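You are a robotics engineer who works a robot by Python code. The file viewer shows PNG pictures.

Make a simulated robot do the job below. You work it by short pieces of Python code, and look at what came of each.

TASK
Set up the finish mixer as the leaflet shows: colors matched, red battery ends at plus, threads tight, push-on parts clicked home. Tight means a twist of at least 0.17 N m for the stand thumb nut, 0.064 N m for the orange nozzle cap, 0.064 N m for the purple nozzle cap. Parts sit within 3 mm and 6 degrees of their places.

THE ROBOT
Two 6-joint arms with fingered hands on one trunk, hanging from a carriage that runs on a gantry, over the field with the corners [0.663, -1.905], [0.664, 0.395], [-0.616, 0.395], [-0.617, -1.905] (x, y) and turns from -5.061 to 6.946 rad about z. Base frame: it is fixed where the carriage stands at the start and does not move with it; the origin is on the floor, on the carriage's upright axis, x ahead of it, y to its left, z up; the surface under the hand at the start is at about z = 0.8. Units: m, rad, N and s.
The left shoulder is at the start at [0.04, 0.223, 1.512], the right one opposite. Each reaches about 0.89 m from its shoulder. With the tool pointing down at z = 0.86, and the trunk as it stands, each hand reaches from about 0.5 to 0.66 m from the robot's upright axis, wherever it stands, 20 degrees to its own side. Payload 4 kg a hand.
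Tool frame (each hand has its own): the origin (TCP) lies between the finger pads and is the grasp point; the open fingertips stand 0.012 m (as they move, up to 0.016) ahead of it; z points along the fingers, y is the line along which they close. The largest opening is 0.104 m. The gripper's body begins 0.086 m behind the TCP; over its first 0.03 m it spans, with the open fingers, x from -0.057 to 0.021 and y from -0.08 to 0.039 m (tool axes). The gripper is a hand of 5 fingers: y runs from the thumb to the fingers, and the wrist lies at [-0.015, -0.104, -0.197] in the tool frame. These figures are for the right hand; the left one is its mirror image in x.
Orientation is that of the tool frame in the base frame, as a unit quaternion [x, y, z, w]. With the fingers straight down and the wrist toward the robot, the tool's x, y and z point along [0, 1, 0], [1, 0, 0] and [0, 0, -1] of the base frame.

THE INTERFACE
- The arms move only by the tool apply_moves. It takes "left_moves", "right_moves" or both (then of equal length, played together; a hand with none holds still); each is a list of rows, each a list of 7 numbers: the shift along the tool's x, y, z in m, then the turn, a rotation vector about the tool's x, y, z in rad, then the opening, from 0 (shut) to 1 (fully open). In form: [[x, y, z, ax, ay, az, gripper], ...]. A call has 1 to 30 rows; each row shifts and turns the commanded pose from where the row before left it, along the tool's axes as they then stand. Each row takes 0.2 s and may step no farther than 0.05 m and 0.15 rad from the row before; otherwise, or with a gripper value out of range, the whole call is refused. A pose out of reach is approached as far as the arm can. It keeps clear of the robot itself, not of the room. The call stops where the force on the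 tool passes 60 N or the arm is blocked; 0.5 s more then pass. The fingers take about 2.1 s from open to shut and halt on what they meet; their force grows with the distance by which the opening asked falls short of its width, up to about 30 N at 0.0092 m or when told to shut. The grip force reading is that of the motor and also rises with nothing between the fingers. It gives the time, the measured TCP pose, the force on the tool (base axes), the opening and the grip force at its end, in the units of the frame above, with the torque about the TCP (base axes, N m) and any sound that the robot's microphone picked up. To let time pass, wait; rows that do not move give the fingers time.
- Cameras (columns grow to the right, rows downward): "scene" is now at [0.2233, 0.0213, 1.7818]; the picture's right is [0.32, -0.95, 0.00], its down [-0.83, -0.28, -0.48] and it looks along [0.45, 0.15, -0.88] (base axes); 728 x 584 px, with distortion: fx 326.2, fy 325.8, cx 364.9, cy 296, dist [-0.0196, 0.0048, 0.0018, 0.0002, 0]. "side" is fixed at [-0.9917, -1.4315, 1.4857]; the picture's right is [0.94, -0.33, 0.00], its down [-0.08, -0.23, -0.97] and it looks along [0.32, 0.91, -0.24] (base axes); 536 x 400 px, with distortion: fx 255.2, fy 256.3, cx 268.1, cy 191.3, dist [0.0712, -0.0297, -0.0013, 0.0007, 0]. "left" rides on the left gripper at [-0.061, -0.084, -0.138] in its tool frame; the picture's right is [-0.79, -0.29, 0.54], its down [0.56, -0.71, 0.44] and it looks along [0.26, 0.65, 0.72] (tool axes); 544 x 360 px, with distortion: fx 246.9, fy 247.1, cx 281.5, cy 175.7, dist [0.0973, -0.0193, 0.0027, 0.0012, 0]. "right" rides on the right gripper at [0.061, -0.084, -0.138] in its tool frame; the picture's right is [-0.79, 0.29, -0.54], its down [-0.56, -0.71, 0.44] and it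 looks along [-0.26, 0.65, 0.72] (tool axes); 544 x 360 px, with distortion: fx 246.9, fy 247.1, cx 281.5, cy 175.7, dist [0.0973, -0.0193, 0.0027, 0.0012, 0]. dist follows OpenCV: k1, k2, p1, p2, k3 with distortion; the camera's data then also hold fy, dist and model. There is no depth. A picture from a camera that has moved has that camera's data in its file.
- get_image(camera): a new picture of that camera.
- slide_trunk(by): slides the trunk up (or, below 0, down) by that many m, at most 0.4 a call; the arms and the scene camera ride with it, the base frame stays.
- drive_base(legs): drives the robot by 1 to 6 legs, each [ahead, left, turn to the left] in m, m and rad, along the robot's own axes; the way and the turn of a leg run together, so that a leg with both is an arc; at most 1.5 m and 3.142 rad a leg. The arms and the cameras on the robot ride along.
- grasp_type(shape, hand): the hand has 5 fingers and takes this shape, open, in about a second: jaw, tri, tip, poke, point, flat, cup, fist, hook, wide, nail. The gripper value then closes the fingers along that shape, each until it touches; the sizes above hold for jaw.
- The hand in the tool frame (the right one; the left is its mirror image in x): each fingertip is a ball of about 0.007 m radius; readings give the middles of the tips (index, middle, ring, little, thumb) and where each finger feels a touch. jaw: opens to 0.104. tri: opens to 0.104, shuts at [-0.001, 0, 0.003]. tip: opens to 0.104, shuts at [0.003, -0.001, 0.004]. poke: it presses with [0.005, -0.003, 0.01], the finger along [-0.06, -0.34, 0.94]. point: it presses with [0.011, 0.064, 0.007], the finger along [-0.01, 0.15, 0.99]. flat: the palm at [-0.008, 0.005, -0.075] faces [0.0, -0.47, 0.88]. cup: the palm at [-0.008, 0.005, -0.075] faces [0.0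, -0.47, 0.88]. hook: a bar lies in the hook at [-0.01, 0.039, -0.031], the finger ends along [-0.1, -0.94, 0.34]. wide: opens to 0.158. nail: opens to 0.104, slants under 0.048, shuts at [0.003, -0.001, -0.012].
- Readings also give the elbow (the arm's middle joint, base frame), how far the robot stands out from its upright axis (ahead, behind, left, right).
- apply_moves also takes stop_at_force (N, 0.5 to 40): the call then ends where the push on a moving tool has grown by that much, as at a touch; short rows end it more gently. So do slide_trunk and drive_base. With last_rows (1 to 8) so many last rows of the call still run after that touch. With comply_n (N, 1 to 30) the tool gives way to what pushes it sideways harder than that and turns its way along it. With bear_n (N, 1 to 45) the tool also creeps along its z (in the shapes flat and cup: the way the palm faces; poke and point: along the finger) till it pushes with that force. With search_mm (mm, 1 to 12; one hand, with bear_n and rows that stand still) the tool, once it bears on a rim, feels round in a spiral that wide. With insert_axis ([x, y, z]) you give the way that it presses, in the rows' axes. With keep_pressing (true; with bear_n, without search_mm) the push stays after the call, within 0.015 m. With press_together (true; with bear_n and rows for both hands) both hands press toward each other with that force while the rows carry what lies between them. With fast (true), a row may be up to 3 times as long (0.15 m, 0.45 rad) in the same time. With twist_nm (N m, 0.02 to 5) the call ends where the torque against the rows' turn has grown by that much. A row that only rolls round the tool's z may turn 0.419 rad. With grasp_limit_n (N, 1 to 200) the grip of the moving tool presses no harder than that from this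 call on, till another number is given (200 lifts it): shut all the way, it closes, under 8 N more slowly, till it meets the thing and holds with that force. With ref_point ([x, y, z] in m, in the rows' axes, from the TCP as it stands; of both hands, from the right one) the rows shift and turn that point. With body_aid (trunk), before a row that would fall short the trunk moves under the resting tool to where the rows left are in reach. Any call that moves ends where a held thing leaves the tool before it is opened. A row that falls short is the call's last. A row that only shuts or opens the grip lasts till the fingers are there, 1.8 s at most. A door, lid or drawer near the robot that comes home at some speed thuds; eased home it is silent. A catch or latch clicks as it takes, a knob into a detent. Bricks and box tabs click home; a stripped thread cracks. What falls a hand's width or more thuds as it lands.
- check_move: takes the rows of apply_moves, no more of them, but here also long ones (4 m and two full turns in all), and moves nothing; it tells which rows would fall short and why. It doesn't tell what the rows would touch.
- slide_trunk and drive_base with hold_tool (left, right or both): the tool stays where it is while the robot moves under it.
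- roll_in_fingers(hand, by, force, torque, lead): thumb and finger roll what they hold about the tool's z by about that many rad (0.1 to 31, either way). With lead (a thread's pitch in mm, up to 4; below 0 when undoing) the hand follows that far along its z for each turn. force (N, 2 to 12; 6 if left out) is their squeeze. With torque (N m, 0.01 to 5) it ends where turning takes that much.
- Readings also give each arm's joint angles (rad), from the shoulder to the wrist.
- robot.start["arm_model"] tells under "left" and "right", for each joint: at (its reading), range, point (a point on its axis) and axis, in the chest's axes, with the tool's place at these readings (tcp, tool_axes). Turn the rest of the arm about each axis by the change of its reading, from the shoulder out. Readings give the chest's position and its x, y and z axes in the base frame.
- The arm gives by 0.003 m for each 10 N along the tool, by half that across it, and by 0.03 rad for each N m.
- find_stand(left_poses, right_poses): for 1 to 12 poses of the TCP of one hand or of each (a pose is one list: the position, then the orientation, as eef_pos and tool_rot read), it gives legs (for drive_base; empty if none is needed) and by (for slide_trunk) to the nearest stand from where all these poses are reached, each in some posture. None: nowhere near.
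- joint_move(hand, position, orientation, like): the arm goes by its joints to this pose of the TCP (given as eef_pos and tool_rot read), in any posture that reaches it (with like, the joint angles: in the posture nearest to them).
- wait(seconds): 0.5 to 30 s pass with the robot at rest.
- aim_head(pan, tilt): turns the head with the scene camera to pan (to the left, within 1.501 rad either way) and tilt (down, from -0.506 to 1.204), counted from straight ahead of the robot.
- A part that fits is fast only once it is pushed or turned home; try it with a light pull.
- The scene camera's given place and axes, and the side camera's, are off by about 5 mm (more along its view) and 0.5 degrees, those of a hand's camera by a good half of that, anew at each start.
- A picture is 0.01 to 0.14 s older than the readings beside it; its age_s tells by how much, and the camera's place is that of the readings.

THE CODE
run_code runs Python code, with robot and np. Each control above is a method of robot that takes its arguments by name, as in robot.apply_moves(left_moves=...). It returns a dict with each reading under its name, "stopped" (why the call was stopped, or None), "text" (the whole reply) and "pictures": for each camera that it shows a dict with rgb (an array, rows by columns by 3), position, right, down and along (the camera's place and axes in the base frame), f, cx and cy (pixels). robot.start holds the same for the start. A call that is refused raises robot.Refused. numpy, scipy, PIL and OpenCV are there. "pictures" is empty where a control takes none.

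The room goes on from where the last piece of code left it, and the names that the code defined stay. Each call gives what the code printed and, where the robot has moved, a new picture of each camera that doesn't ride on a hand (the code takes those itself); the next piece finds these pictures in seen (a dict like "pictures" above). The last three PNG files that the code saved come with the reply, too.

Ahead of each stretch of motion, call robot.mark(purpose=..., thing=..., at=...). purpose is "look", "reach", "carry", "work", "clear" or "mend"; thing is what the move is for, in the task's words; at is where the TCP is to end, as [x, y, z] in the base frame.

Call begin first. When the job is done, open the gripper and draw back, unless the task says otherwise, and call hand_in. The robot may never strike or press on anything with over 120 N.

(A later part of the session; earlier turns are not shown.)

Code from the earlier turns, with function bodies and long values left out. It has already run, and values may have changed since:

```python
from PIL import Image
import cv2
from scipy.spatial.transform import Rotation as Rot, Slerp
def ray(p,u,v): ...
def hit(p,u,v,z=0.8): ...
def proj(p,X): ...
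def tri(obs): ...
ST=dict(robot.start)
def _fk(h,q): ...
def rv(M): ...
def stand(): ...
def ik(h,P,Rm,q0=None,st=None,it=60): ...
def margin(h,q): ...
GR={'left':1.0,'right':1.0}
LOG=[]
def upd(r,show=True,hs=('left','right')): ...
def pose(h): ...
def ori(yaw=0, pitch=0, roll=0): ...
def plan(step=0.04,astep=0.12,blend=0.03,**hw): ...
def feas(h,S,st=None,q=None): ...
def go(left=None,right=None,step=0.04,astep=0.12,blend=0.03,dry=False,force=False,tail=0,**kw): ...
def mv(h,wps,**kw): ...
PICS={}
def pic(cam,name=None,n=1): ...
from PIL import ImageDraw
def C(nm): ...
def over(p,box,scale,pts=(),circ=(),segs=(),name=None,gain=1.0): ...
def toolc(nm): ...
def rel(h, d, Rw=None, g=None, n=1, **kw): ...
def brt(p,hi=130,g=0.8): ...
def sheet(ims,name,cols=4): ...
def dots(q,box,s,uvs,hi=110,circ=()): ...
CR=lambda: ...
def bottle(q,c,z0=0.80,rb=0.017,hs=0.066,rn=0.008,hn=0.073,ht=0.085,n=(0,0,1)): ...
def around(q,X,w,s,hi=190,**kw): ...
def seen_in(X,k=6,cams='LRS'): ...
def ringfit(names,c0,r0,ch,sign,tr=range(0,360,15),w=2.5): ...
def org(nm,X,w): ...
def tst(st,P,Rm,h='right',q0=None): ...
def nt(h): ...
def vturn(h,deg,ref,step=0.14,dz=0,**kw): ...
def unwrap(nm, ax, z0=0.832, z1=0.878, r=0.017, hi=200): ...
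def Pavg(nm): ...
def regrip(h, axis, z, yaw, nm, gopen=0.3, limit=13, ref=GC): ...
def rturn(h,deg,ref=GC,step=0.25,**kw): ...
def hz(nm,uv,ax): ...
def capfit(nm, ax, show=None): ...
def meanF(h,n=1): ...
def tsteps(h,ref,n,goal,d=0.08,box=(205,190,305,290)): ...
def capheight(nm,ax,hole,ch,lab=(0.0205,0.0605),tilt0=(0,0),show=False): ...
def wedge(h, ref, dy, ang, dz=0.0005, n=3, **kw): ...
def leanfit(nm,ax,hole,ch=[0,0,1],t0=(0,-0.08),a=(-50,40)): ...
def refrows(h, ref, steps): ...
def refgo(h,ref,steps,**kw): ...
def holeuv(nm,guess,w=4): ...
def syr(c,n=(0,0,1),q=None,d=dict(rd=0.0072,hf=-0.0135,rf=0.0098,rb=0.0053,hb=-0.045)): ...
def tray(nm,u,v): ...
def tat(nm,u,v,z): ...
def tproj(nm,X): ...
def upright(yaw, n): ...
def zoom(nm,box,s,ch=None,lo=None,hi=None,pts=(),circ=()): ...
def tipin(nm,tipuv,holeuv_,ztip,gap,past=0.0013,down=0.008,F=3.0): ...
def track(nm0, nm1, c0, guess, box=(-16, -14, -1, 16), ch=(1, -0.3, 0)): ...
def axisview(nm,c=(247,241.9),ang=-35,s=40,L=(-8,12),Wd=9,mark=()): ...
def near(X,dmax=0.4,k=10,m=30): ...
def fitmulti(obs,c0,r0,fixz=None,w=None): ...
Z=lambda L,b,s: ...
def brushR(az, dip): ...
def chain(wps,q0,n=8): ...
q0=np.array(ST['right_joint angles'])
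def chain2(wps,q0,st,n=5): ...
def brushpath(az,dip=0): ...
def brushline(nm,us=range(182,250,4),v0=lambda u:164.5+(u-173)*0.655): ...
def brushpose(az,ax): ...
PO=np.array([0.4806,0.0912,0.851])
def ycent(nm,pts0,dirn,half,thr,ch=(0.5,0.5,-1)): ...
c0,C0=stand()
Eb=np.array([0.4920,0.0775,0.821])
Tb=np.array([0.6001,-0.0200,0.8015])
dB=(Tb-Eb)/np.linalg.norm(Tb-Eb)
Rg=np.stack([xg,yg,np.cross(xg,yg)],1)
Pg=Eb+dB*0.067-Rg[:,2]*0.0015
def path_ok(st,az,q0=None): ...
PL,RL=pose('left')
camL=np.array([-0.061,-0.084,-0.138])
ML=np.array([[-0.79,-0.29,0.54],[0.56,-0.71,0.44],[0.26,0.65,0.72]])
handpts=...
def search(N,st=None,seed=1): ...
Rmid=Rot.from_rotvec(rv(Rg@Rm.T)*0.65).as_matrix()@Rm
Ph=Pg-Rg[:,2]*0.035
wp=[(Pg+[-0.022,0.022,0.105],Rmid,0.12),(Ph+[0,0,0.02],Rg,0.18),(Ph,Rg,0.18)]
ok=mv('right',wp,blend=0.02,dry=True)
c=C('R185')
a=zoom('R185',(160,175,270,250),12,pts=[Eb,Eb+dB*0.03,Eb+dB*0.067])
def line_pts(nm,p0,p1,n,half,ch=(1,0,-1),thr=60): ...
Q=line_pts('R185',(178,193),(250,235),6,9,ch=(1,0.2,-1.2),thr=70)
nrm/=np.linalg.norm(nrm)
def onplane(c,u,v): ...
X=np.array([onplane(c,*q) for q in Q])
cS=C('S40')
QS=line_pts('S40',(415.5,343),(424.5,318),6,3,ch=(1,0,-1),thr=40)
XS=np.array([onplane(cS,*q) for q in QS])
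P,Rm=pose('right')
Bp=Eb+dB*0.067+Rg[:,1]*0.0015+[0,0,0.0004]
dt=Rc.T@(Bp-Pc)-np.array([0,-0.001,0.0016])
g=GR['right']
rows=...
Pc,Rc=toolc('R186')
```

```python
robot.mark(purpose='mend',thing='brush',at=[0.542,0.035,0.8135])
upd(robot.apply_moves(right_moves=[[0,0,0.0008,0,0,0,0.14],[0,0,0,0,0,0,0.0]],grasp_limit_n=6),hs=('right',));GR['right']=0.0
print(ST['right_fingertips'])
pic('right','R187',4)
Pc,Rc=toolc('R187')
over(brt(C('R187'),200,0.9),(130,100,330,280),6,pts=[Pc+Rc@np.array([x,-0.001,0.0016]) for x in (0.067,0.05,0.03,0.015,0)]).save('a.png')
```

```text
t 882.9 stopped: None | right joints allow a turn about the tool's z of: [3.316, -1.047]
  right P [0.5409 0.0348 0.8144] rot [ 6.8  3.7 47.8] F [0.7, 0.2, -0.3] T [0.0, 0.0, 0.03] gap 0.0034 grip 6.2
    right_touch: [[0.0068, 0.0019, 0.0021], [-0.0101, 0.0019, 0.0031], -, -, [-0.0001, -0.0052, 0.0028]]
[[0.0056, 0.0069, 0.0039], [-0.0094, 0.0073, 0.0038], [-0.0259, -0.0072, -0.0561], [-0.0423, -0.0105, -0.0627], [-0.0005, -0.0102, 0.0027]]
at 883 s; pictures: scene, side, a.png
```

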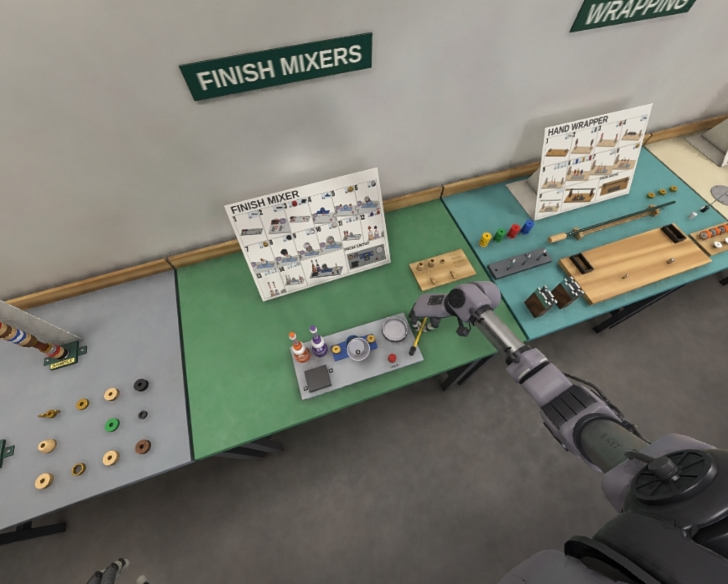

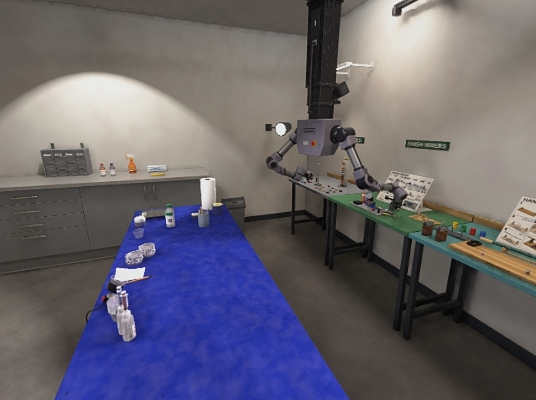

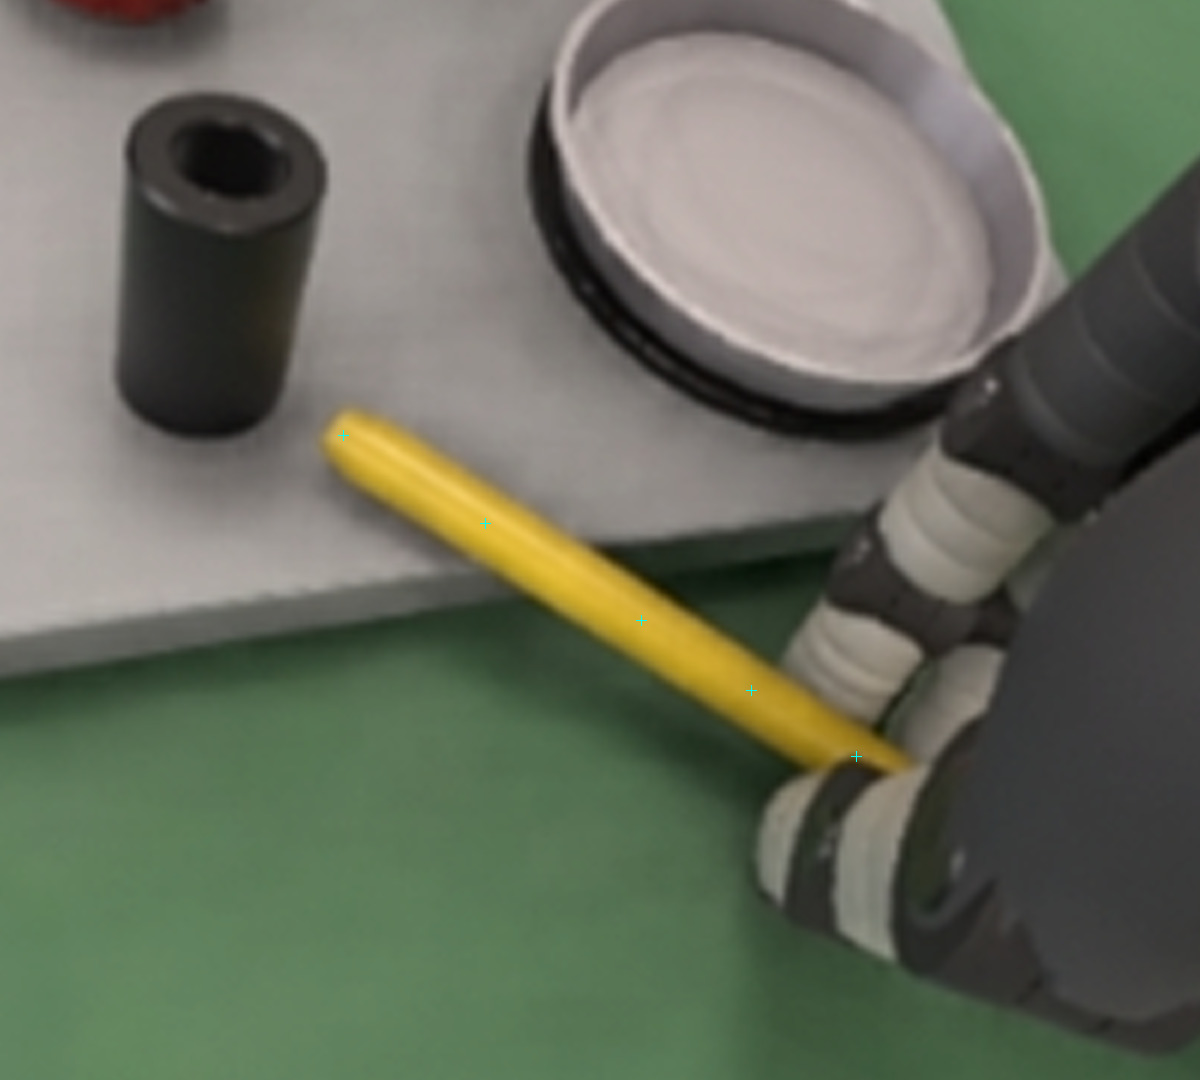

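```python
endB=np.array([0.0668,-0.0005,0.002]);axB=np.array([-1.,0,0])
print('end px pred',proj(C('R187'),Pc+Rc@endB),'seen',130+337/6,100+427/6)
Rf=brushR(-44,0);PO=np.array([0.4810,0.0908,0.851]);Pf=PO+[0,0,0.006]-Rf@endB
rpts=Pf+(handpts*[-1,1,1])@Rf.T
obsS=np.array([[x,y,z] for x,y in((0.5737,0.3784),(0.5735,0.3285)) for z in(0.972,0.95,0.92,0.89)]+[[0.507+0.033*np.cos(t),0.236+0.033*np.sin(t),0.915] for t in np.linspace(0,6.28,9)])
obs=np.vstack([rpts,obsS,[Pf+[0,0,0.08]]])
hp=np.array([[x,y,z] for x in(-0.024,0.017,0.058) for y in(-0.06,-0.01,0.045) for z in(-0.129,-0.09,-0.05)]+[[0,0,0.011],[0.01,0.03,0.01],[0,-0.03,0.01],list(camL),[0.015,-0.104,-0.197]])
def ev(x):
    a,el,r,y,p,ro=x
    if not(98<=a<=109 and 23<=el<=30): return None
    Cc=PO+r*np.array([np.cos(np.radians(a))*np.cos(np.radians(el)),np.sin(np.radians(a))*np.cos(np.radians(el)),np.sin(np.radians(el))]);R=ori(y,p,ro)
    w=ML@R.T@(PO-Cc);u,v=281+247*w[0]/w[2],176+247*w[1]/w[2]
    if not(345<u<485 and 60<v<300): return None
    T=Cc-R@camL;H=T+hp@R.T;cl=np.min(np.linalg.norm(H[:,None]-obs[None],axis=2))
    if cl<0.06: return None
    q,e=ik('left',T,R,q0=[0.2,-0.26,0,1.1,-1.8,1.3,1.2],it=30)
    if e>1e-3 or margin('left',q)<0.1: return None
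    return w[2]/np.sin(np.radians(167-a))+0.02*np.linalg.norm(rv(R@RL.T)),T,R,(u,v),cl,q
rng=np.random.default_rng(0);best=None
for x0 in [(104.6,29,0.42,-88.7,47.5,13.6),(108.5,28.8,0.41,-71.5,42,6),(103.2,26.9,0.43,-46.3,58,-22)]:
    x=np.array(x0);b=ev(x)
    for k in range(1500):
        x2=x+rng.normal(size=6)*[1,1,0.006,4,3,4]*rng.uniform(0.2,1.5);b2=ev(x2)
        if b2 and (b is None or b2[0]<b[0]): x,b=x2,b2
    print(np.round(x,2),b and (round(b[0],3),b[1],np.round(b[3]),round(b[4],3),np.round(b[5],2)))
    if b and(best is None or b[0]<best[1][0]): best=(x,b)
TL,RLv=best[1][1],best[1][2]
P,Rm=pose('right');w=rv(Rf@Rm.T);RR=lambda t:Rot.from_rotvec(w*t).as_matrix()@Rm
E0=P+Rm@endB
wpR=[(e-RR(t)@endB,RR(t),0.0) for e,t in[(E0+[0.002,-0.002,0.025],0),(E0+[0.001,-0.001,0.047],0.2),(PO+[0.006,-0.006,0.02],0.5),(PO+[0.002,-0.002,0.016],0.8),(PO+[0,0,0.006],1)]]
PL,RL=pose('left');wl=rv(RLv@RL.T)
wpL=[((PL+TL)/2+[-0.01,0,0.04],Rot.from_rotvec(wl*0.5).as_matrix()@RL,GR['left']),(TL,RLv,GR['left'])]
rows,Ss=plan(0.035,0.11,0.02,left=wpL,right=wpR)
print('min clear L',min(np.min(np.linalg.norm((s[0]+hp@s[1].T)[:,None]-np.vstack([obsS,t[0]+(hp*[-1,1,1])@t[1].T])[None],axis=2)) for s,t in zip(Ss['left'],Ss['right'])))
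print(np.array([s[0]+s[1]@endB for s in Ss['right']]))
print(go(left=wpL,right=wpR,step=0.035,astep=0.11,blend=0.02,dry=True))
```

```text
end px pred [187.7418 172.4837] seen 186.16666666666666 171.16666666666669
[ 98.24  28.97   0.39 -92.78  57.98  14.72] (np.float64(0.342), array([0.5195, 0.2762, 1.0467]), array([484., 298.]), np.float64(0.061), array([ 0.43, -0.27,  0.  ,  0.78, -1.7 ,  1.51,  1.09]))
[107.74  28.1    0.37 -75.17  58.78   7.41] (np.float64(0.349), array([0.4977, 0.2695, 1.0283]), array([480., 295.]), np.float64(0.061), array([ 0.2 , -0.3 ,  0.  ,  1.03, -1.69,  1.35,  1.15]))
[102.17  29.69   0.42 -56.35  55.87 -13.51] (np.float64(0.37), array([0.5213, 0.3189, 1.044 ]), array([484., 298.]), np.float64(0.06), array([ 0.29, -0.21,  0.  ,  1.02, -1.66,  1.34,  1.43]))
min clear L 0.059831582078668274
[[0.4924 0.078  0.835 ]
 [0.4925 0.0779 0.8503]
 [0.4921 0.0782 0.8568]
 [0.4918 0.0786 0.8618]
 [0.491  0.0794 0.8651]
 [0.4901 0.0805 0.867 ]
 [0.4891 0.0817 0.8681]
 [0.4882 0.0829 0.8686]
 [0.4874 0.0839 0.869 ]
 [0.4867 0.0848 0.8691]
 [0.486  0.0856 0.8689]
 [0.4853 0.0864 0.8684]
 [0.4846 0.0871 0.8677]
 [0.484  0.0878 0.867 ]
 [0.4834 0.0883 0.8663]
 [0.483  0.0888 0.8655]
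 [0.4826 0.0892 0.8643]
 [0.4822 0.0896 0.8625]
 [0.4817 0.0901 0.86  ]
 [0.4812 0.0906 0.8579]
 [0.481  0.0908 0.857 ]]
left 21 rows {'err': 0.5295, 'marg': 0.0, 'sing': np.float64(0.01), 'dq': np.float64(0.52), 'q': array([-0.35,  1.65,  0.  ,  2.51, -2.86,  0.01,  3.  ])}
right 21 rows {'err': 0.0002, 'marg': 0.41, 'sing': np.float64(0.31), 'dq': np.float64(0.42), 'q': array([-0.42,  0.07,  0.  ,  1.43, -2.44, -0.66,  1.05])}
CHECK ['left hand would fall short: row 7, 8, 9, 10, 11, 12, 13, 14, 15, 16, 17, 18, 19, 20, 21 (row 7: joint 6 at its end (1 is at the shoulder); short by 0.004 m and 0.017 rad; the last pose is in reach with the trunk moved by 0.05 m; with body_aid the robot looks for a place from which the rows are in reach)']
False
at 883 s; pictures: scene, side
```

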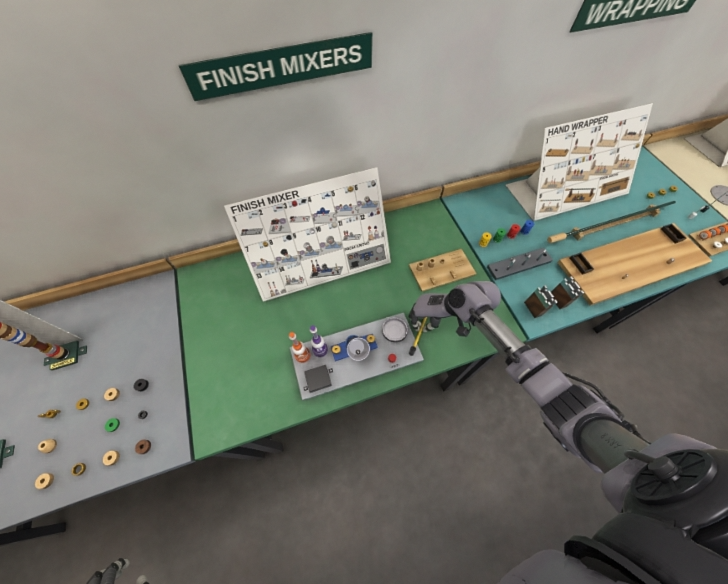

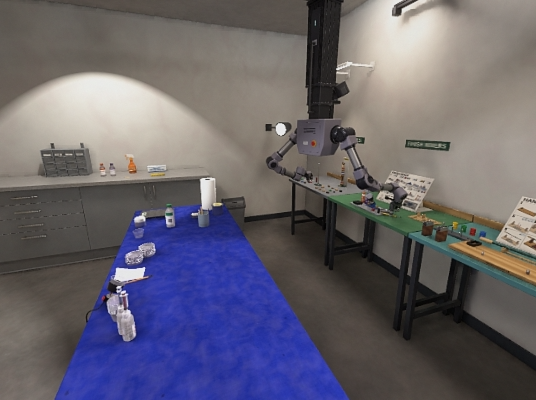

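```python
endB=np.array([0.068,-0.0005,0.002])
TL,RLv,qL=best[1][1],best[1][2],best[1][5]
x=np.array([100,28.5,0.40,-90,54,12.]);b=ev(x);print(b)
TL,RLv,qL=b[1],b[2],b[5]
c0,C0=stand()
def fkb(h,q):
    p,Rr,_,_=_fk(h,q);return c0+C0@p,C0@Rr
q0,_=ik('left',*pose('left'))
P,Rm=pose('right');w=rv(Rf@Rm.T);RR=lambda t:Rot.from_rotvec(w*t).as_matrix()@Rm
E0=P+Rm@endB
wpR=[(e-RR(t)@endB,RR(t),0.0) for e,t in[(E0+[0.002,-0.002,0.025],0),(E0+[0.001,-0.001,0.047],0.2),(PO+[0.006,-0.006,0.02],0.5),(PO+[0.002,-0.002,0.016],0.8),(PO+[0,0,0.006],1)]]
for qT in [qL,qL*[1,1,1,1,1,-1,1]+[0,0,0,0,np.pi,0,-np.pi]]:
    wpL=[(*fkb('left',q0+(qT-q0)*t),GR['left']) for t in np.linspace(0,1,25)[1:]]
    rows,Ss=plan(0.04,0.12,0.0,left=wpL);rows2,Ss2=plan(0.04,0.12,0.02,left=wpL,right=wpR)
    print(len(rows['left']),'min clear L',min(np.min(np.linalg.norm((s[0]+hp@s[1].T)[:,None]-np.vstack([obsS,t[0]+(hp*[-1,1,1])@t[1].T])[None],axis=2)) for s,t in zip(Ss2['left'],Ss2['right'])))
    print(np.array([s[0] for s in Ss['left']])[::3]);print(feas('left',Ss['left']))
    if len(rows['left'])<=30: print([l for l in robot.check_move(left_moves=rows['left'])['text'].split('\n')][:3])
```

```text
None
Traceback (most recent call last):
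  File "code328", line 4, in <module>
    TL,RLv,qL=b[1],b[2],b[5]
              ~^^^
TypeError: 'NoneType' object is not subscriptable
at 883 s; pictures: none, as the robot has not moved
```

```python
TL,RLv,qL=best[1][1],best[1][2],best[1][5]
c0,C0=stand()
def fkb(h,q):
    p,Rr,_,_=_fk(h,q);return c0+C0@p,C0@Rr
q0,_=ik('left',*pose('left'))
P,Rm=pose('right');w=rv(Rf@Rm.T);RR=lambda t:Rot.from_rotvec(w*t).as_matrix()@Rm
E0=P+Rm@endB
wpR=[(e-RR(t)@endB,RR(t),0.0) for e,t in[(E0+[0.002,-0.002,0.025],0),(E0+[0.001,-0.001,0.047],0.2),(PO+[0.006,-0.006,0.02],0.5),(PO+[0.002,-0.002,0.016],0.8),(PO+[0,0,0.006],1)]]
for qT in [qL,qL*[1,1,1,1,1,-1,1]+[0,0,0,0,np.pi,0,-np.pi]]:
    wpL=[(*fkb('left',q0+(qT-q0)*t),GR['left']) for t in np.linspace(0,1,25)[1:]]
    rows,Ss=plan(0.04,0.12,0.0,left=wpL);rows2,Ss2=plan(0.04,0.12,0.02,left=wpL,right=wpR)
    print(len(rows['left']),'min clear L',min(np.min(np.linalg.norm((s[0]+hp@s[1].T)[:,None]-np.vstack([obsS,t[0]+(hp*[-1,1,1])@t[1].T])[None],axis=2)) for s,t in zip(Ss2['left'],Ss2['right'])))
    print(np.array([s[0] for s in Ss['left']])[::3]);print(feas('left',Ss['left']))
    if len(rows['left'])<=30: print([l for l in robot.check_move(left_moves=rows['left'])['text'].split('\n')][:3])
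```

```text
19 min clear L 0.027789971971065835
[[0.2478 0.7429 0.9525]
 [0.3421 0.6824 0.9134]
 [0.4246 0.5981 0.9006]
 [0.4858 0.5037 0.9155]
 [0.5207 0.4119 0.9519]
 [0.5293 0.3312 1.0013]
 [0.5195 0.2762 1.0467]]
{'err': 0.0002, 'marg': 0.14, 'sing': np.float64(0.01), 'dq': np.float64(0.15), 'q': array([ 0.43, -0.27,  0.  ,  0.78, -1.7 ,  1.51,  1.09])}
["left hand would fall short: row 17, 18, 19 (row 17: the arm would meet the robot's body; short by 0.018 m and 0.07 rad; the last pose is in reach with the trunk moved by 0.05 m; with body_aid the robot looks for a place from which the rows are in reach)", 'left fingertips at the last pose, as now bent (base frame): [[0.513, 0.261, 1.061], [0.53, 0.264, 1.063], [0.533, 0.33, 1.073], [0.548, 0.34, 1.076], [0.521, 0.285, 1.027]]']
31 min clear L 0.00720326263105251
[[0.228  0.7623 0.9472]
 [0.2049 0.7981 0.8571]
 [0.1972 0.7678 0.7775]
 [0.2133 0.7026 0.7275]
 [0.2452 0.6268 0.7058]
 [0.2856 0.5508 0.7074]
 [0.3293 0.4783 0.7275]
 [0.373  0.411  0.7628]
 [0.4145 0.3501 0.8118]
 [0.4519 0.2965 0.8722]
 [0.4794 0.2578 0.9296]]
{'err': 0.0001, 'marg': 0.14, 'sing': np.float64(0.52), 'dq': np.float64(0.19), 'q': array([ 0.43, -0.27,  0.  ,  0.78,  1.44, -1.51, -2.05])}
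at 883 s; pictures: scene, side
```

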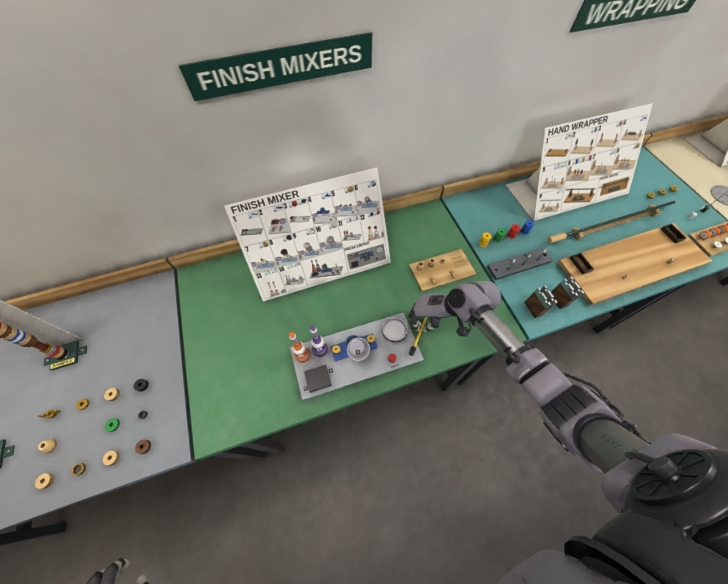

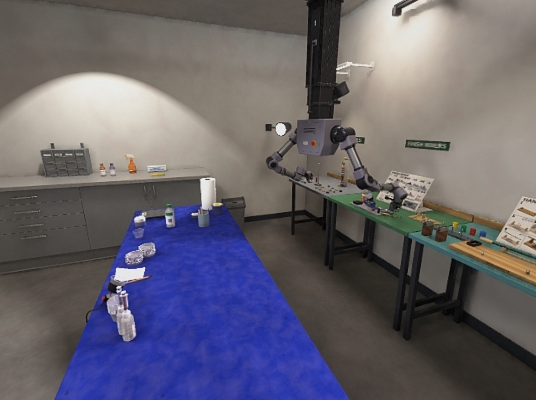

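```python
def ev(x):
    a,el,r,y,p,ro=x
    if not(96<=a<=109 and 22<=el<=30): return None
    Cc=PO+r*np.array([np.cos(np.radians(a))*np.cos(np.radians(el)),np.sin(np.radians(a))*np.cos(np.radians(el)),np.sin(np.radians(el))]);R=ori(y,p,ro)
    w=ML@R.T@(PO-Cc);u,v=281+247*w[0]/w[2],176+247*w[1]/w[2]
    if not(345<u<480 and 60<v<290): return None
    T=Cc-R@camL;H=T+hp@R.T;cl=np.min(np.linalg.norm(H[:,None]-obs[None],axis=2))
    q,e=ik('left',T,R,q0=[0.2,-0.1,0,1.1,-1.8,1.3,1.2],it=30)
    if e>1e-3: return None
    return w[2]/np.sin(np.radians(167-a))+0.03*np.linalg.norm(rv(R@RL.T))+5*max(0,0.07-cl)+2*max(0,-0.11-q[1]),T,R,(u,v),cl,q
rng=np.random.default_rng(0);best=None
for x0 in [(104.6,27,0.47,-70,47.5,5),(102,27,0.47,-46,50,-22),(106,25,0.46,-30,46,-30)]:
    x=np.array(x0,float);b=ev(x)
    for k in range(1500):
        x2=x+rng.normal(size=6)*[1,1,0.006,4,3,4]*rng.uniform(0.2,1.5);b2=ev(x2)
        if b2 and (b is None or b2[0]<b[0]): x,b=x2,b2
    print(np.round(x,2),b and (round(b[0],3),b[1],np.round(b[3]),round(b[4],3),np.round(b[5],2)))
    if b and(best is None or b[0]<best[1][0]): best=(x,b)
TL,RLv,qL=best[1][1],best[1][2],best[1][5]
for lead in [(0.5,0.5,0,0.0,0.0,0.6,0),(0.3,0,0,-0.6,0,0.6,0),(0.2,-0.2,0,-0.9,0,0.9,0),(0,0,0,-0.9,0,0.9,0)]:
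    ld=np.array(lead)
    wpL=[(*fkb('left',q0+(qL-q0)*(t+ld*t*(1-t))),GR['left']) for t in np.linspace(0,1,25)[1:]]
    rows2,Ss2=plan(0.04,0.12,0.02,left=wpL,right=wpR)
    print(lead,len(rows2['left']),'clear',round(min(np.min(np.linalg.norm((s[0]+hp@s[1].T)[:,None]-np.vstack([obsS,t[0]+(hp*[-1,1,1])@t[1].T])[None],axis=2)) for s,t in zip(Ss2['left'],Ss2['right'])),3),'zmin',round(min((s[0]+hp@s[1].T)[:,2].min() for s in Ss2['left']),3))
    print('   ',robot.check_move(left_moves=rows2['left'],right_moves=rows2['right'])['text'].split('\n')[0::2])
```

```text
[ 99.1   22.25   0.46 -72.95  63.62  -2.25] (np.float64(0.426), array([0.5146, 0.3717, 1.0381]), array([478., 290.]), np.float64(0.07), array([ 0.42, -0.11,  0.  ,  0.75, -1.47,  1.56,  1.18]))
[100.47  26.72   0.47 -45.54  54.32 -24.67] (np.float64(0.427), array([0.5238, 0.3772, 1.0413]), array([480., 290.]), np.float64(0.072), array([ 0.32, -0.11,  0.  ,  0.98, -1.55,  1.36,  1.53]))
[105.76  26.75   0.46 -24.35  46.17 -37.89] (np.float64(0.434), array([0.5037, 0.3848, 1.017 ]), array([478., 287.]), np.float64(0.07), array([ 0.15, -0.11,  0.  ,  1.17, -1.57,  1.17,  1.74]))
(0.5, 0.5, 0, 0.0, 0.0, 0.6, 0) 18 clear 0.069 zmin 0.932
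    ['every row is in reach', 'right fingertips at the last pose, as now bent (base frame): [[0.488, 0.095, 0.918], [0.489, 0.096, 0.934], [0.435, 0.127, 0.95], [0.428, 0.13, 0.966], [0.475, 0.083, 0.924]]']
(0.3, 0, 0, -0.6, 0, 0.6, 0) 19 clear 0.07 zmin 0.941
    ['every row is in reach', 'right fingertips at the last pose, as now bent (base frame): [[0.488, 0.095, 0.918], [0.489, 0.096, 0.934], [0.435, 0.127, 0.95], [0.428, 0.129, 0.966], [0.475, 0.083, 0.924]]']
(0.2, -0.2, 0, -0.9, 0, 0.9, 0) 19 clear 0.07 zmin 0.943
    ['every row is in reach', 'right fingertips at the last pose, as now bent (base frame): [[0.488, 0.095, 0.918], [0.489, 0.096, 0.934], [0.435, 0.127, 0.95], [0.428, 0.129, 0.966], [0.475, 0.083, 0.924]]']
(0, 0, 0, -0.9, 0, 0.9, 0) 19 clear 0.07 zmin 0.942
    ['every row is in reach', 'right fingertips at the last pose, as now bent (base frame): [[0.488, 0.095, 0.918], [0.489, 0.096, 0.934], [0.435, 0.127, 0.95], [0.428, 0.129, 0.966], [0.475, 0.083, 0.924]]']
at 883 s; pictures: scene, side
```

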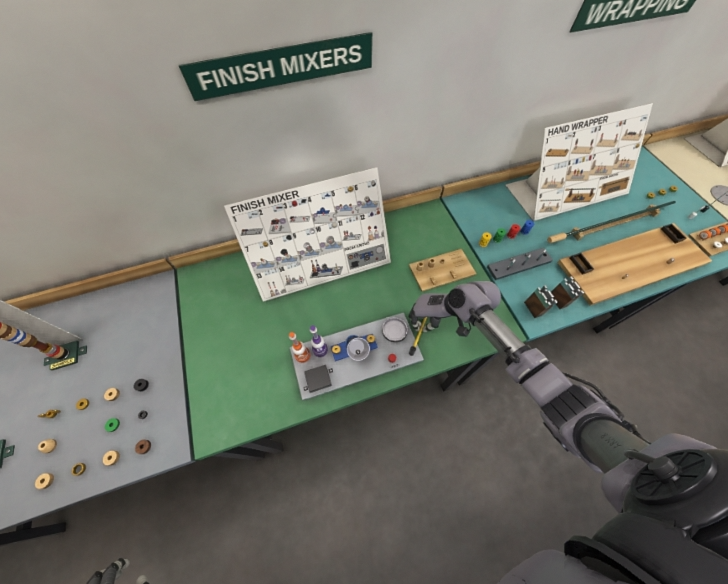

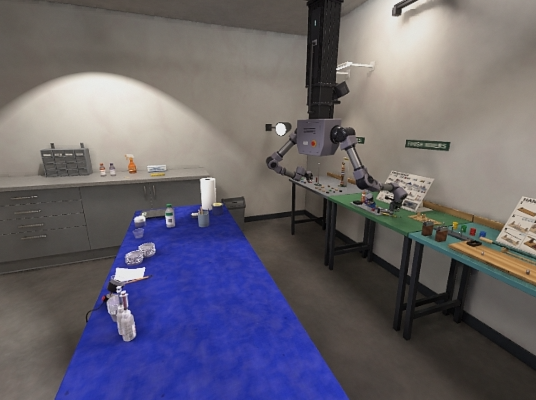

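```python
ld=np.array((0.3,0,0,-0.6,0,0.6,0))
wpL=[(*fkb('left',q0+(qL-q0)*(t+ld*t*(1-t))),GR['left']) for t in np.linspace(0,1,25)[1:]]
wpLback=wpL[::-1][1:]+[(PL,RL,GR['left'])]
robot.mark(purpose='mend',thing='brush',at=[float(x) for x in wpR[-1][0]])
go(left=wpL,right=wpR,step=0.04,astep=0.12,blend=0.02)
pic('right','R188',6);pic('left','L301',8);pic('scene','S41',8)
Image.fromarray(PICS['L301']['rgb']).resize((1088,720)).save('a.png')
Image.fromarray(PICS['R188']['rgb']).resize((1088,720)).save('b.png')
print(ST['left_joint angles'],ST['right_joint angles'])
```

```text
t 887.2 stopped: None | left joints allow a turn about the tool's z of: [1.571, -1.396] | right joints allow a turn about the tool's z of: [1.571, -0.349]
  left P [0.5145 0.3716 1.0393] rot [-42.  -53.2 -66. ] F [0.7, 0.7, 0.0] T [0.0, 0.01, -0.01] gap 0.0268 grip 0.1
  right P [0.481  0.0928 0.9233] rot [-84.4 -36.1  36.1] F [0.1, 0.4, 0.2] T [0.0, -0.01, -0.02] gap 0.0029 grip 6.1
    right_touch: [[0.0058, 0.0017, 0.0019], [-0.0098, 0.002, 0.0016], -, -, [-0.0002, -0.0043, 0.0015]]
[0.412, -0.112, 0.0, 0.764, -1.473, 1.552, 1.187] [-0.421, 0.068, 0.0, 1.435, -2.436, -0.653, 1.049]
at 887 s; pictures: scene, side, a.png, b.png
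```

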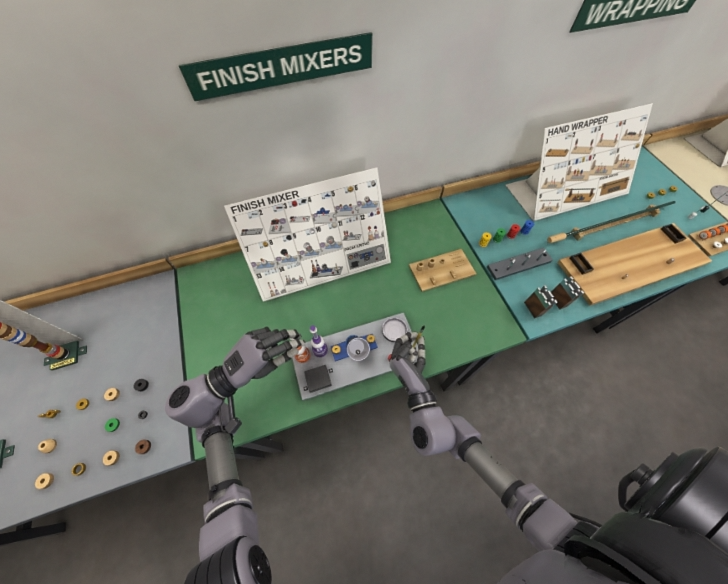

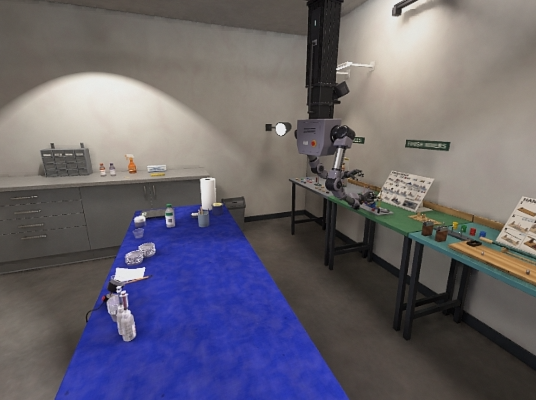

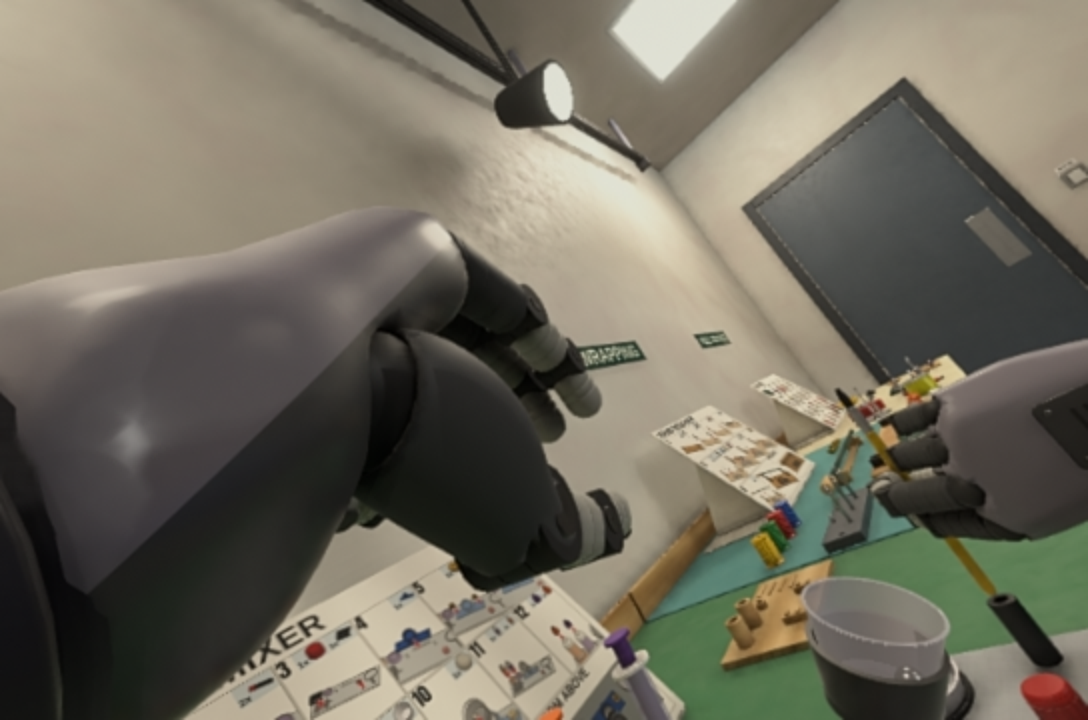

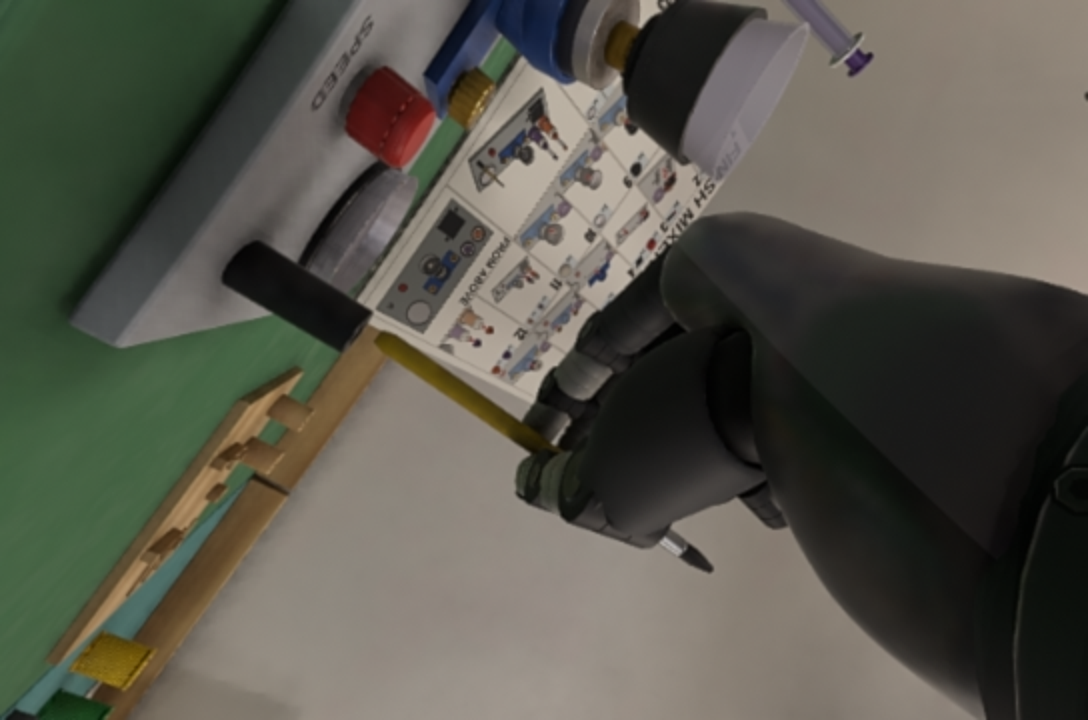

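```python
a=zoom('L301',(465,260,535,340),10);b=zoom('R188',(105,110,275,235),6)
sheet([a,b],'a.png',2)
cL=C('L301');cR=C('R188');P,Rm=pose('right');E=P+Rm@endB
print(proj(cL,[PO,PO-[0,0,0.036],E,E+[0,0,0.03],E+[0,0,0.148]]));print(proj(cR,[PO,PO-[0,0,0.036],E,E+[0,0,0.05],E+[0,0,0.148]]))
```

```text
[[497.3429 298.6122]
 [521.0192 328.7428]
 [493.8128 295.5823]
 [475.7059 272.5181]
 [415.4596 195.059 ]]
[[177.516  167.0657]
 [118.7526 131.5709]
 [184.6421 170.039 ]
 [250.6049 210.8849]
 [355.3915 277.9464]]
at 887 s; pictures: a.png
```

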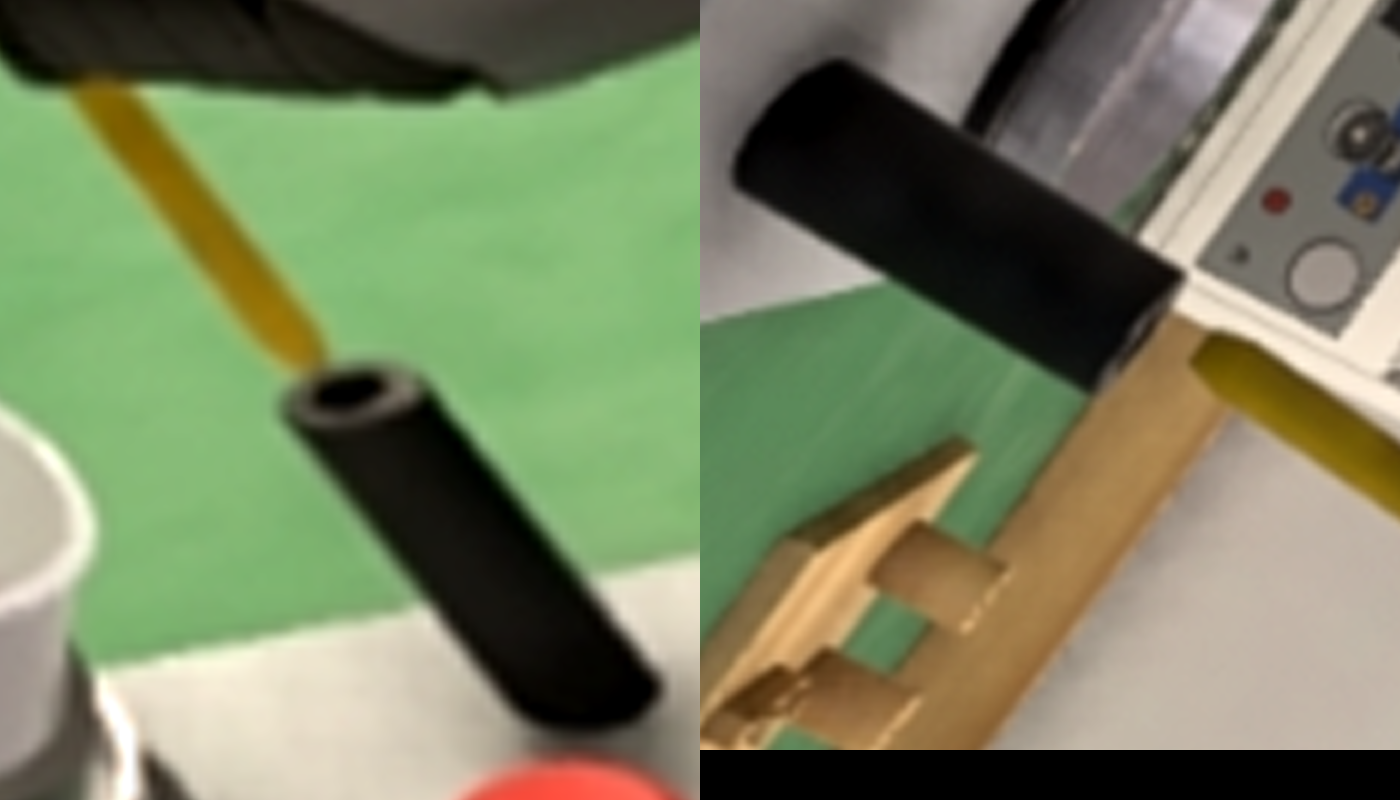

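```python
def side(nm,O=None,hs=(-0.04,0.06),half=0.014,res=0.0001):
    O=PO if O is None else O
    c=C(nm);d=O-c['position'];d[2]=0;d/=np.linalg.norm(d);r=np.array([d[1],-d[0],0])  # r: picture right
    xs=np.arange(-half,half,res);zs=np.arange(hs[1],hs[0],-res)
    X=O+xs[None,:,None]*r+zs[:,None,None]*np.array([0,0,1.])
    uv=proj(c,X.reshape(-1,3)).reshape(len(zs),len(xs),2).astype(np.float32)
    return cv2.remap(c['rgb'],uv[...,0],uv[...,1],cv2.INTER_CUBIC),xs,zs,r
def edges(im,xs,zs,z0,z1,f,w):
    # midpoint of the two strongest opposite gradients about w apart
    from scipy.ndimage import gaussian_filter1d as gf
    s=f(im[(zs>z0)&(zs<z1)].astype(float)).mean(0);g=np.abs(gf(s,2,order=1));n=int(w/(xs[1]-xs[0]))
    gs=gf(g,5);i=np.argmax(np.minimum(gs[:-n],gs[n:]));k=12
    def cen(j):
        j=max(j-k,0)+np.argmax(g[max(j-k,0):j+k]);sl=slice(max(j-k,0),j+k+1);ww=np.clip(g[sl]-0.3*g[j],0,None);return ww@xs[sl]/ww.sum()
    a,b=cen(i),cen(i+n);return (a+b)/2*1000,(b-a)*1000
lum=lambda a:a@[0.3,0.59,0.11]
def measure(nL,nR,zb=(0.012,0.02,0.028),show=True):
    out=[];ims=[]
    for nm in(nL,nR):
        im,xs,zs,r=side(nm);ims.append(Image.fromarray(bright_(im)))
        pp=[(z,*edges(im,xs,zs,z-0.003,z+0.003,lambda a:np.minimum(lum(a),50),0.0156)) for z in(-0.008,-0.014,-0.02,-0.026)]
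        bb=[(z,*edges(im,xs,zs,z-0.003,z+0.003,(lambda a:a[...,2]),0.0074)) for z in zb]
        print(nm,'r',r,'\n post',np.round(pp,3).tolist(),'\n brush',np.round(bb,3).tolist());out.append((r,np.array(pp),np.array(bb)))
        d=ImageDraw.Draw(ims[-1])
        for z,m,w in pp+bb:
            y=(zs[0]-z)/0.0001
            for x in(m-w/2,m,m+w/2): u=(x/1000-xs[0])/0.0001;d.line([(u,y-8),(u,y+8)],fill=(0,255,255))
        d.line([(0,zs[0]/0.0001),(20,zs[0]/0.0001)],fill=(255,0,0))
    if show: sheet(ims,'a.png',2)
    return out
bright_=lambda im:(255*np.clip(im/190.,0,1)**0.75).astype(np.uint8)
out=measure('L301','R188',zb=(0.013,0.018,0.024,0.03,0.036))
```

```text
L301 r [-0.9881 -0.154   0.    ] 
 post [[-0.008, 1.842, 13.67], [-0.014, 1.846, 13.642], [-0.02, 1.81, 13.645], [-0.026, 1.761, 13.57]] 
 brush [[0.013, 0.507, 6.403], [0.018, 0.547, 6.501], [0.024, 0.649, 6.324], [0.03, 0.682, 6.503], [0.036, 0.739, 6.48]]
R188 r [-0.2266 -0.974   0.    ] 
 post [[-0.008, -0.901, 14.78], [-0.014, -0.914, 14.807], [-0.02, -0.909, 14.76], [-0.026, -0.947, 14.737]] 
 brush [[0.013, -3.009, 6.791], [0.018, -2.842, 6.962], [0.024, -2.522, 6.895], [0.03, -2.223, 6.831], [0.036, -1.963, 6.847]]
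at 887 s; pictures: a.png
```

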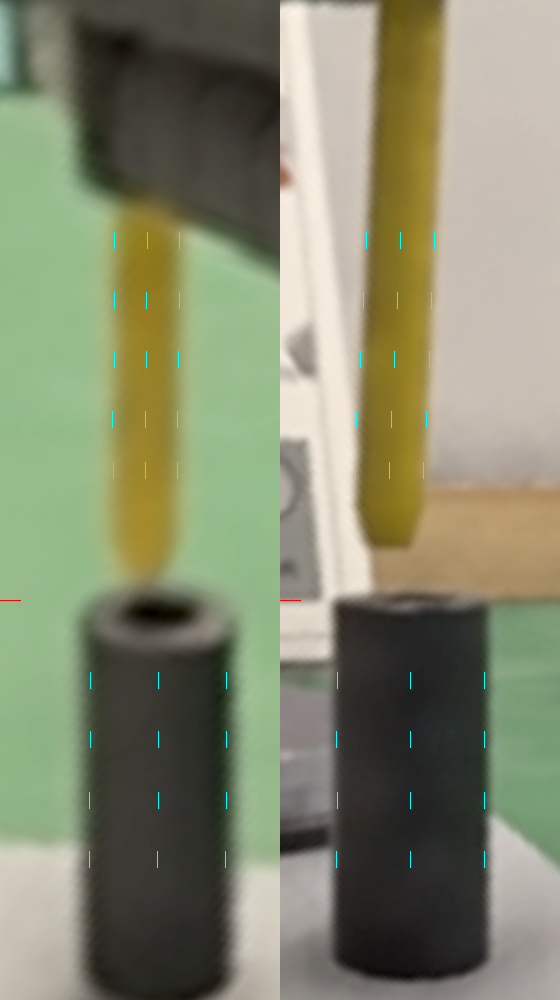

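```python
def solve(out,zend):
    A=np.array([o[0][:2] for o in out]);off=[];ln=[]
    for r,pp,bb in out:
        kb=np.polyfit(bb[:,0]*1000,bb[:,1],1);off.append(np.polyval(kb,zend*1000)-pp[:2,1].mean());ln.append(kb[0])
    o=np.linalg.solve(A,off)/1000;l=np.linalg.solve(A,ln);print('offset mm',o*1000,'lean deg',np.degrees(l));return o,l
o,l=solve(out,0.0052)
P,Rm=pose('right');Et=endB+[0,0.002,-0.002]
wv=np.array([l[1],-l[0],0])*1.0   # turns the top back by -l
Rw=Rot.from_rotvec(wv).as_matrix();print(Rw@np.r_[l,1])
d=np.r_[-o,-0.003]-(Rw@(Rm@Et)-Rm@Et);print(d)
robot.mark(purpose='mend',thing='brush',at=[float(x) for x in P+d])
rel('right',d,Rw,n=2)
pic('right','R189',6);pic('left','L302',8)
out=measure('L302','R189',zb=(0.010,0.015,0.021,0.027,0.033));o,l=solve(out,0.002)
```

```text
offset mm [1.0719 2.3112] lean deg [-0.1744 -2.7141]
[0.     0.     1.0011]
[-0.0009  0.0009 -0.003 ]
t 888.0 stopped: None | right joints allow a turn about the tool's z of: [1.571, -0.349]
  right P [0.4806 0.0934 0.9204] rot [-87.  -35.4  37. ] F [-0.7, 0.3, 0.4] T [-0.02, 0.01, 0.02] gap 0.0024 grip 5.5
    right_touch: [[0.0058, 0.0023, 0.0023], [-0.0097, 0.002, 0.0024], -, -, [0.0003, -0.0042, 0.0019]]
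L302 r [-0.9888 -0.1489  0.    ] 
 post [[-0.008, 0.861, 13.622], [-0.014, 0.869, 13.585], [-0.02, 0.859, 13.542], [-0.026, 0.8, 13.485]] 
 brush [[0.01, -1.53, 6.315], [0.015, -1.335, 6.353], [0.021, -1.122, 6.328], [0.027, -0.834, 6.332], [0.033, -0.813, 6.156]]
R189 r [-0.2145 -0.9767  0.    ] 
 post [[-0.008, -1.529, 14.755], [-0.014, -1.552, 14.832], [-0.02, -1.536, 14.803], [-0.026, -1.589, 14.721]] 
 brush [[0.01, -1.721, 6.78], [0.015, -1.772, 6.935], [0.021, -1.734, 6.902], [0.027, -1.667, 6.761], [0.033, -1.664, 6.804]]
offset mm [ 2.7119 -0.3433] lean deg [-1.9573  0.2009]
at 888 s; pictures: scene, side, a.png
```

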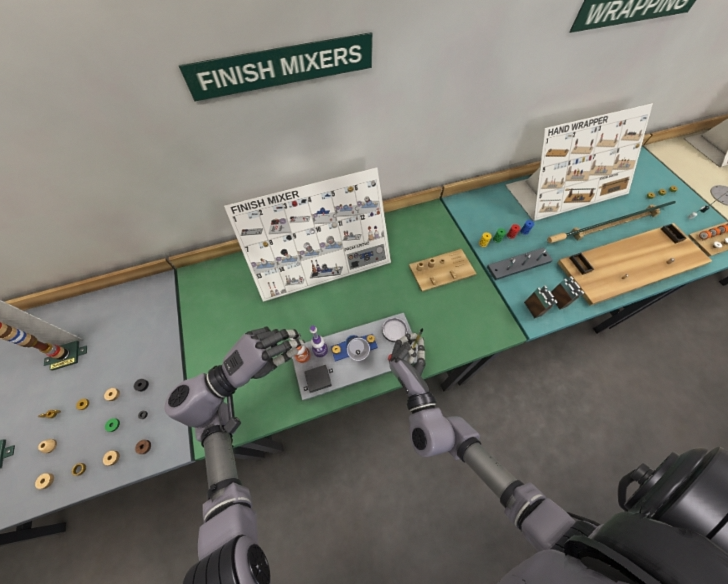

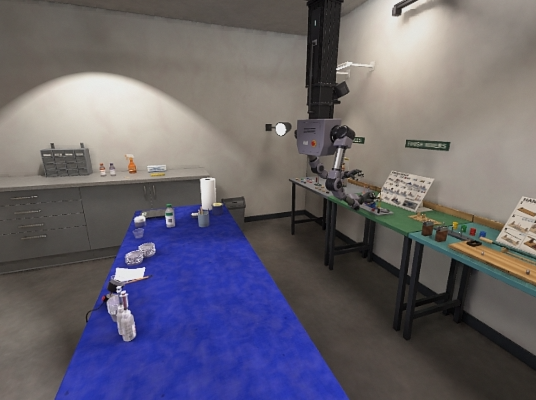

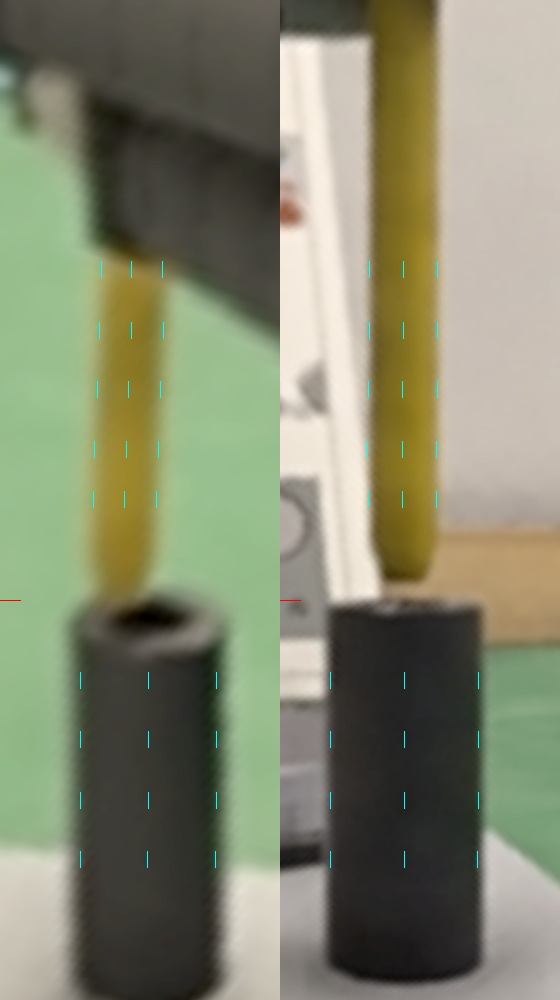

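```python
Ra,Rb=PICS['R188']['tool'][1],PICS['R189']['tool'][1]
print('read',np.degrees(rv(Rb@Ra.T)),'cam',np.degrees(rv(toolc('R189')[1]@toolc('R188')[1].T)),'cmd',np.degrees(wv))
print(PICS['R188']['tool'][0],PICS['R189']['tool'][0],toolc('R188')[0],toolc('R189')[0])
print(LOG[-2]['right_fingertips'],LOG[-1]['right_fingertips'],sep='\n')
ims=[zoom(n,(175,155,365,295),4) for n in('R188','R189')]
ims+=[zoom(n,(405,185,535,340),4) for n in('L301','L302')]
sheet(ims,'a.png',2)
```

```text
read [-2.7241 -0.0392 -0.1034] cam [-2.804  -0.0542  0.0711] cmd [-2.7141  0.1744  0.    ]
[0.481  0.0928 0.9233] [0.4806 0.0934 0.9204] [0.4808 0.0925 0.9244] [0.4793 0.0938 0.921 ]
[[0.0056, 0.0069, 0.0039], [-0.0094, 0.0073, 0.0038], [-0.0266, -0.0039, -0.0647], [-0.0435, -0.009, -0.0698], [-0.0004, -0.0096, 0.0033]]
[[0.0059, 0.0085, 0.0053], [-0.0094, 0.0073, 0.0038], [-0.0269, -0.0044, -0.065], [-0.0434, -0.0076, -0.0699], [-0.0004, -0.0096, 0.0033]]
at 888 s; pictures: a.png
```

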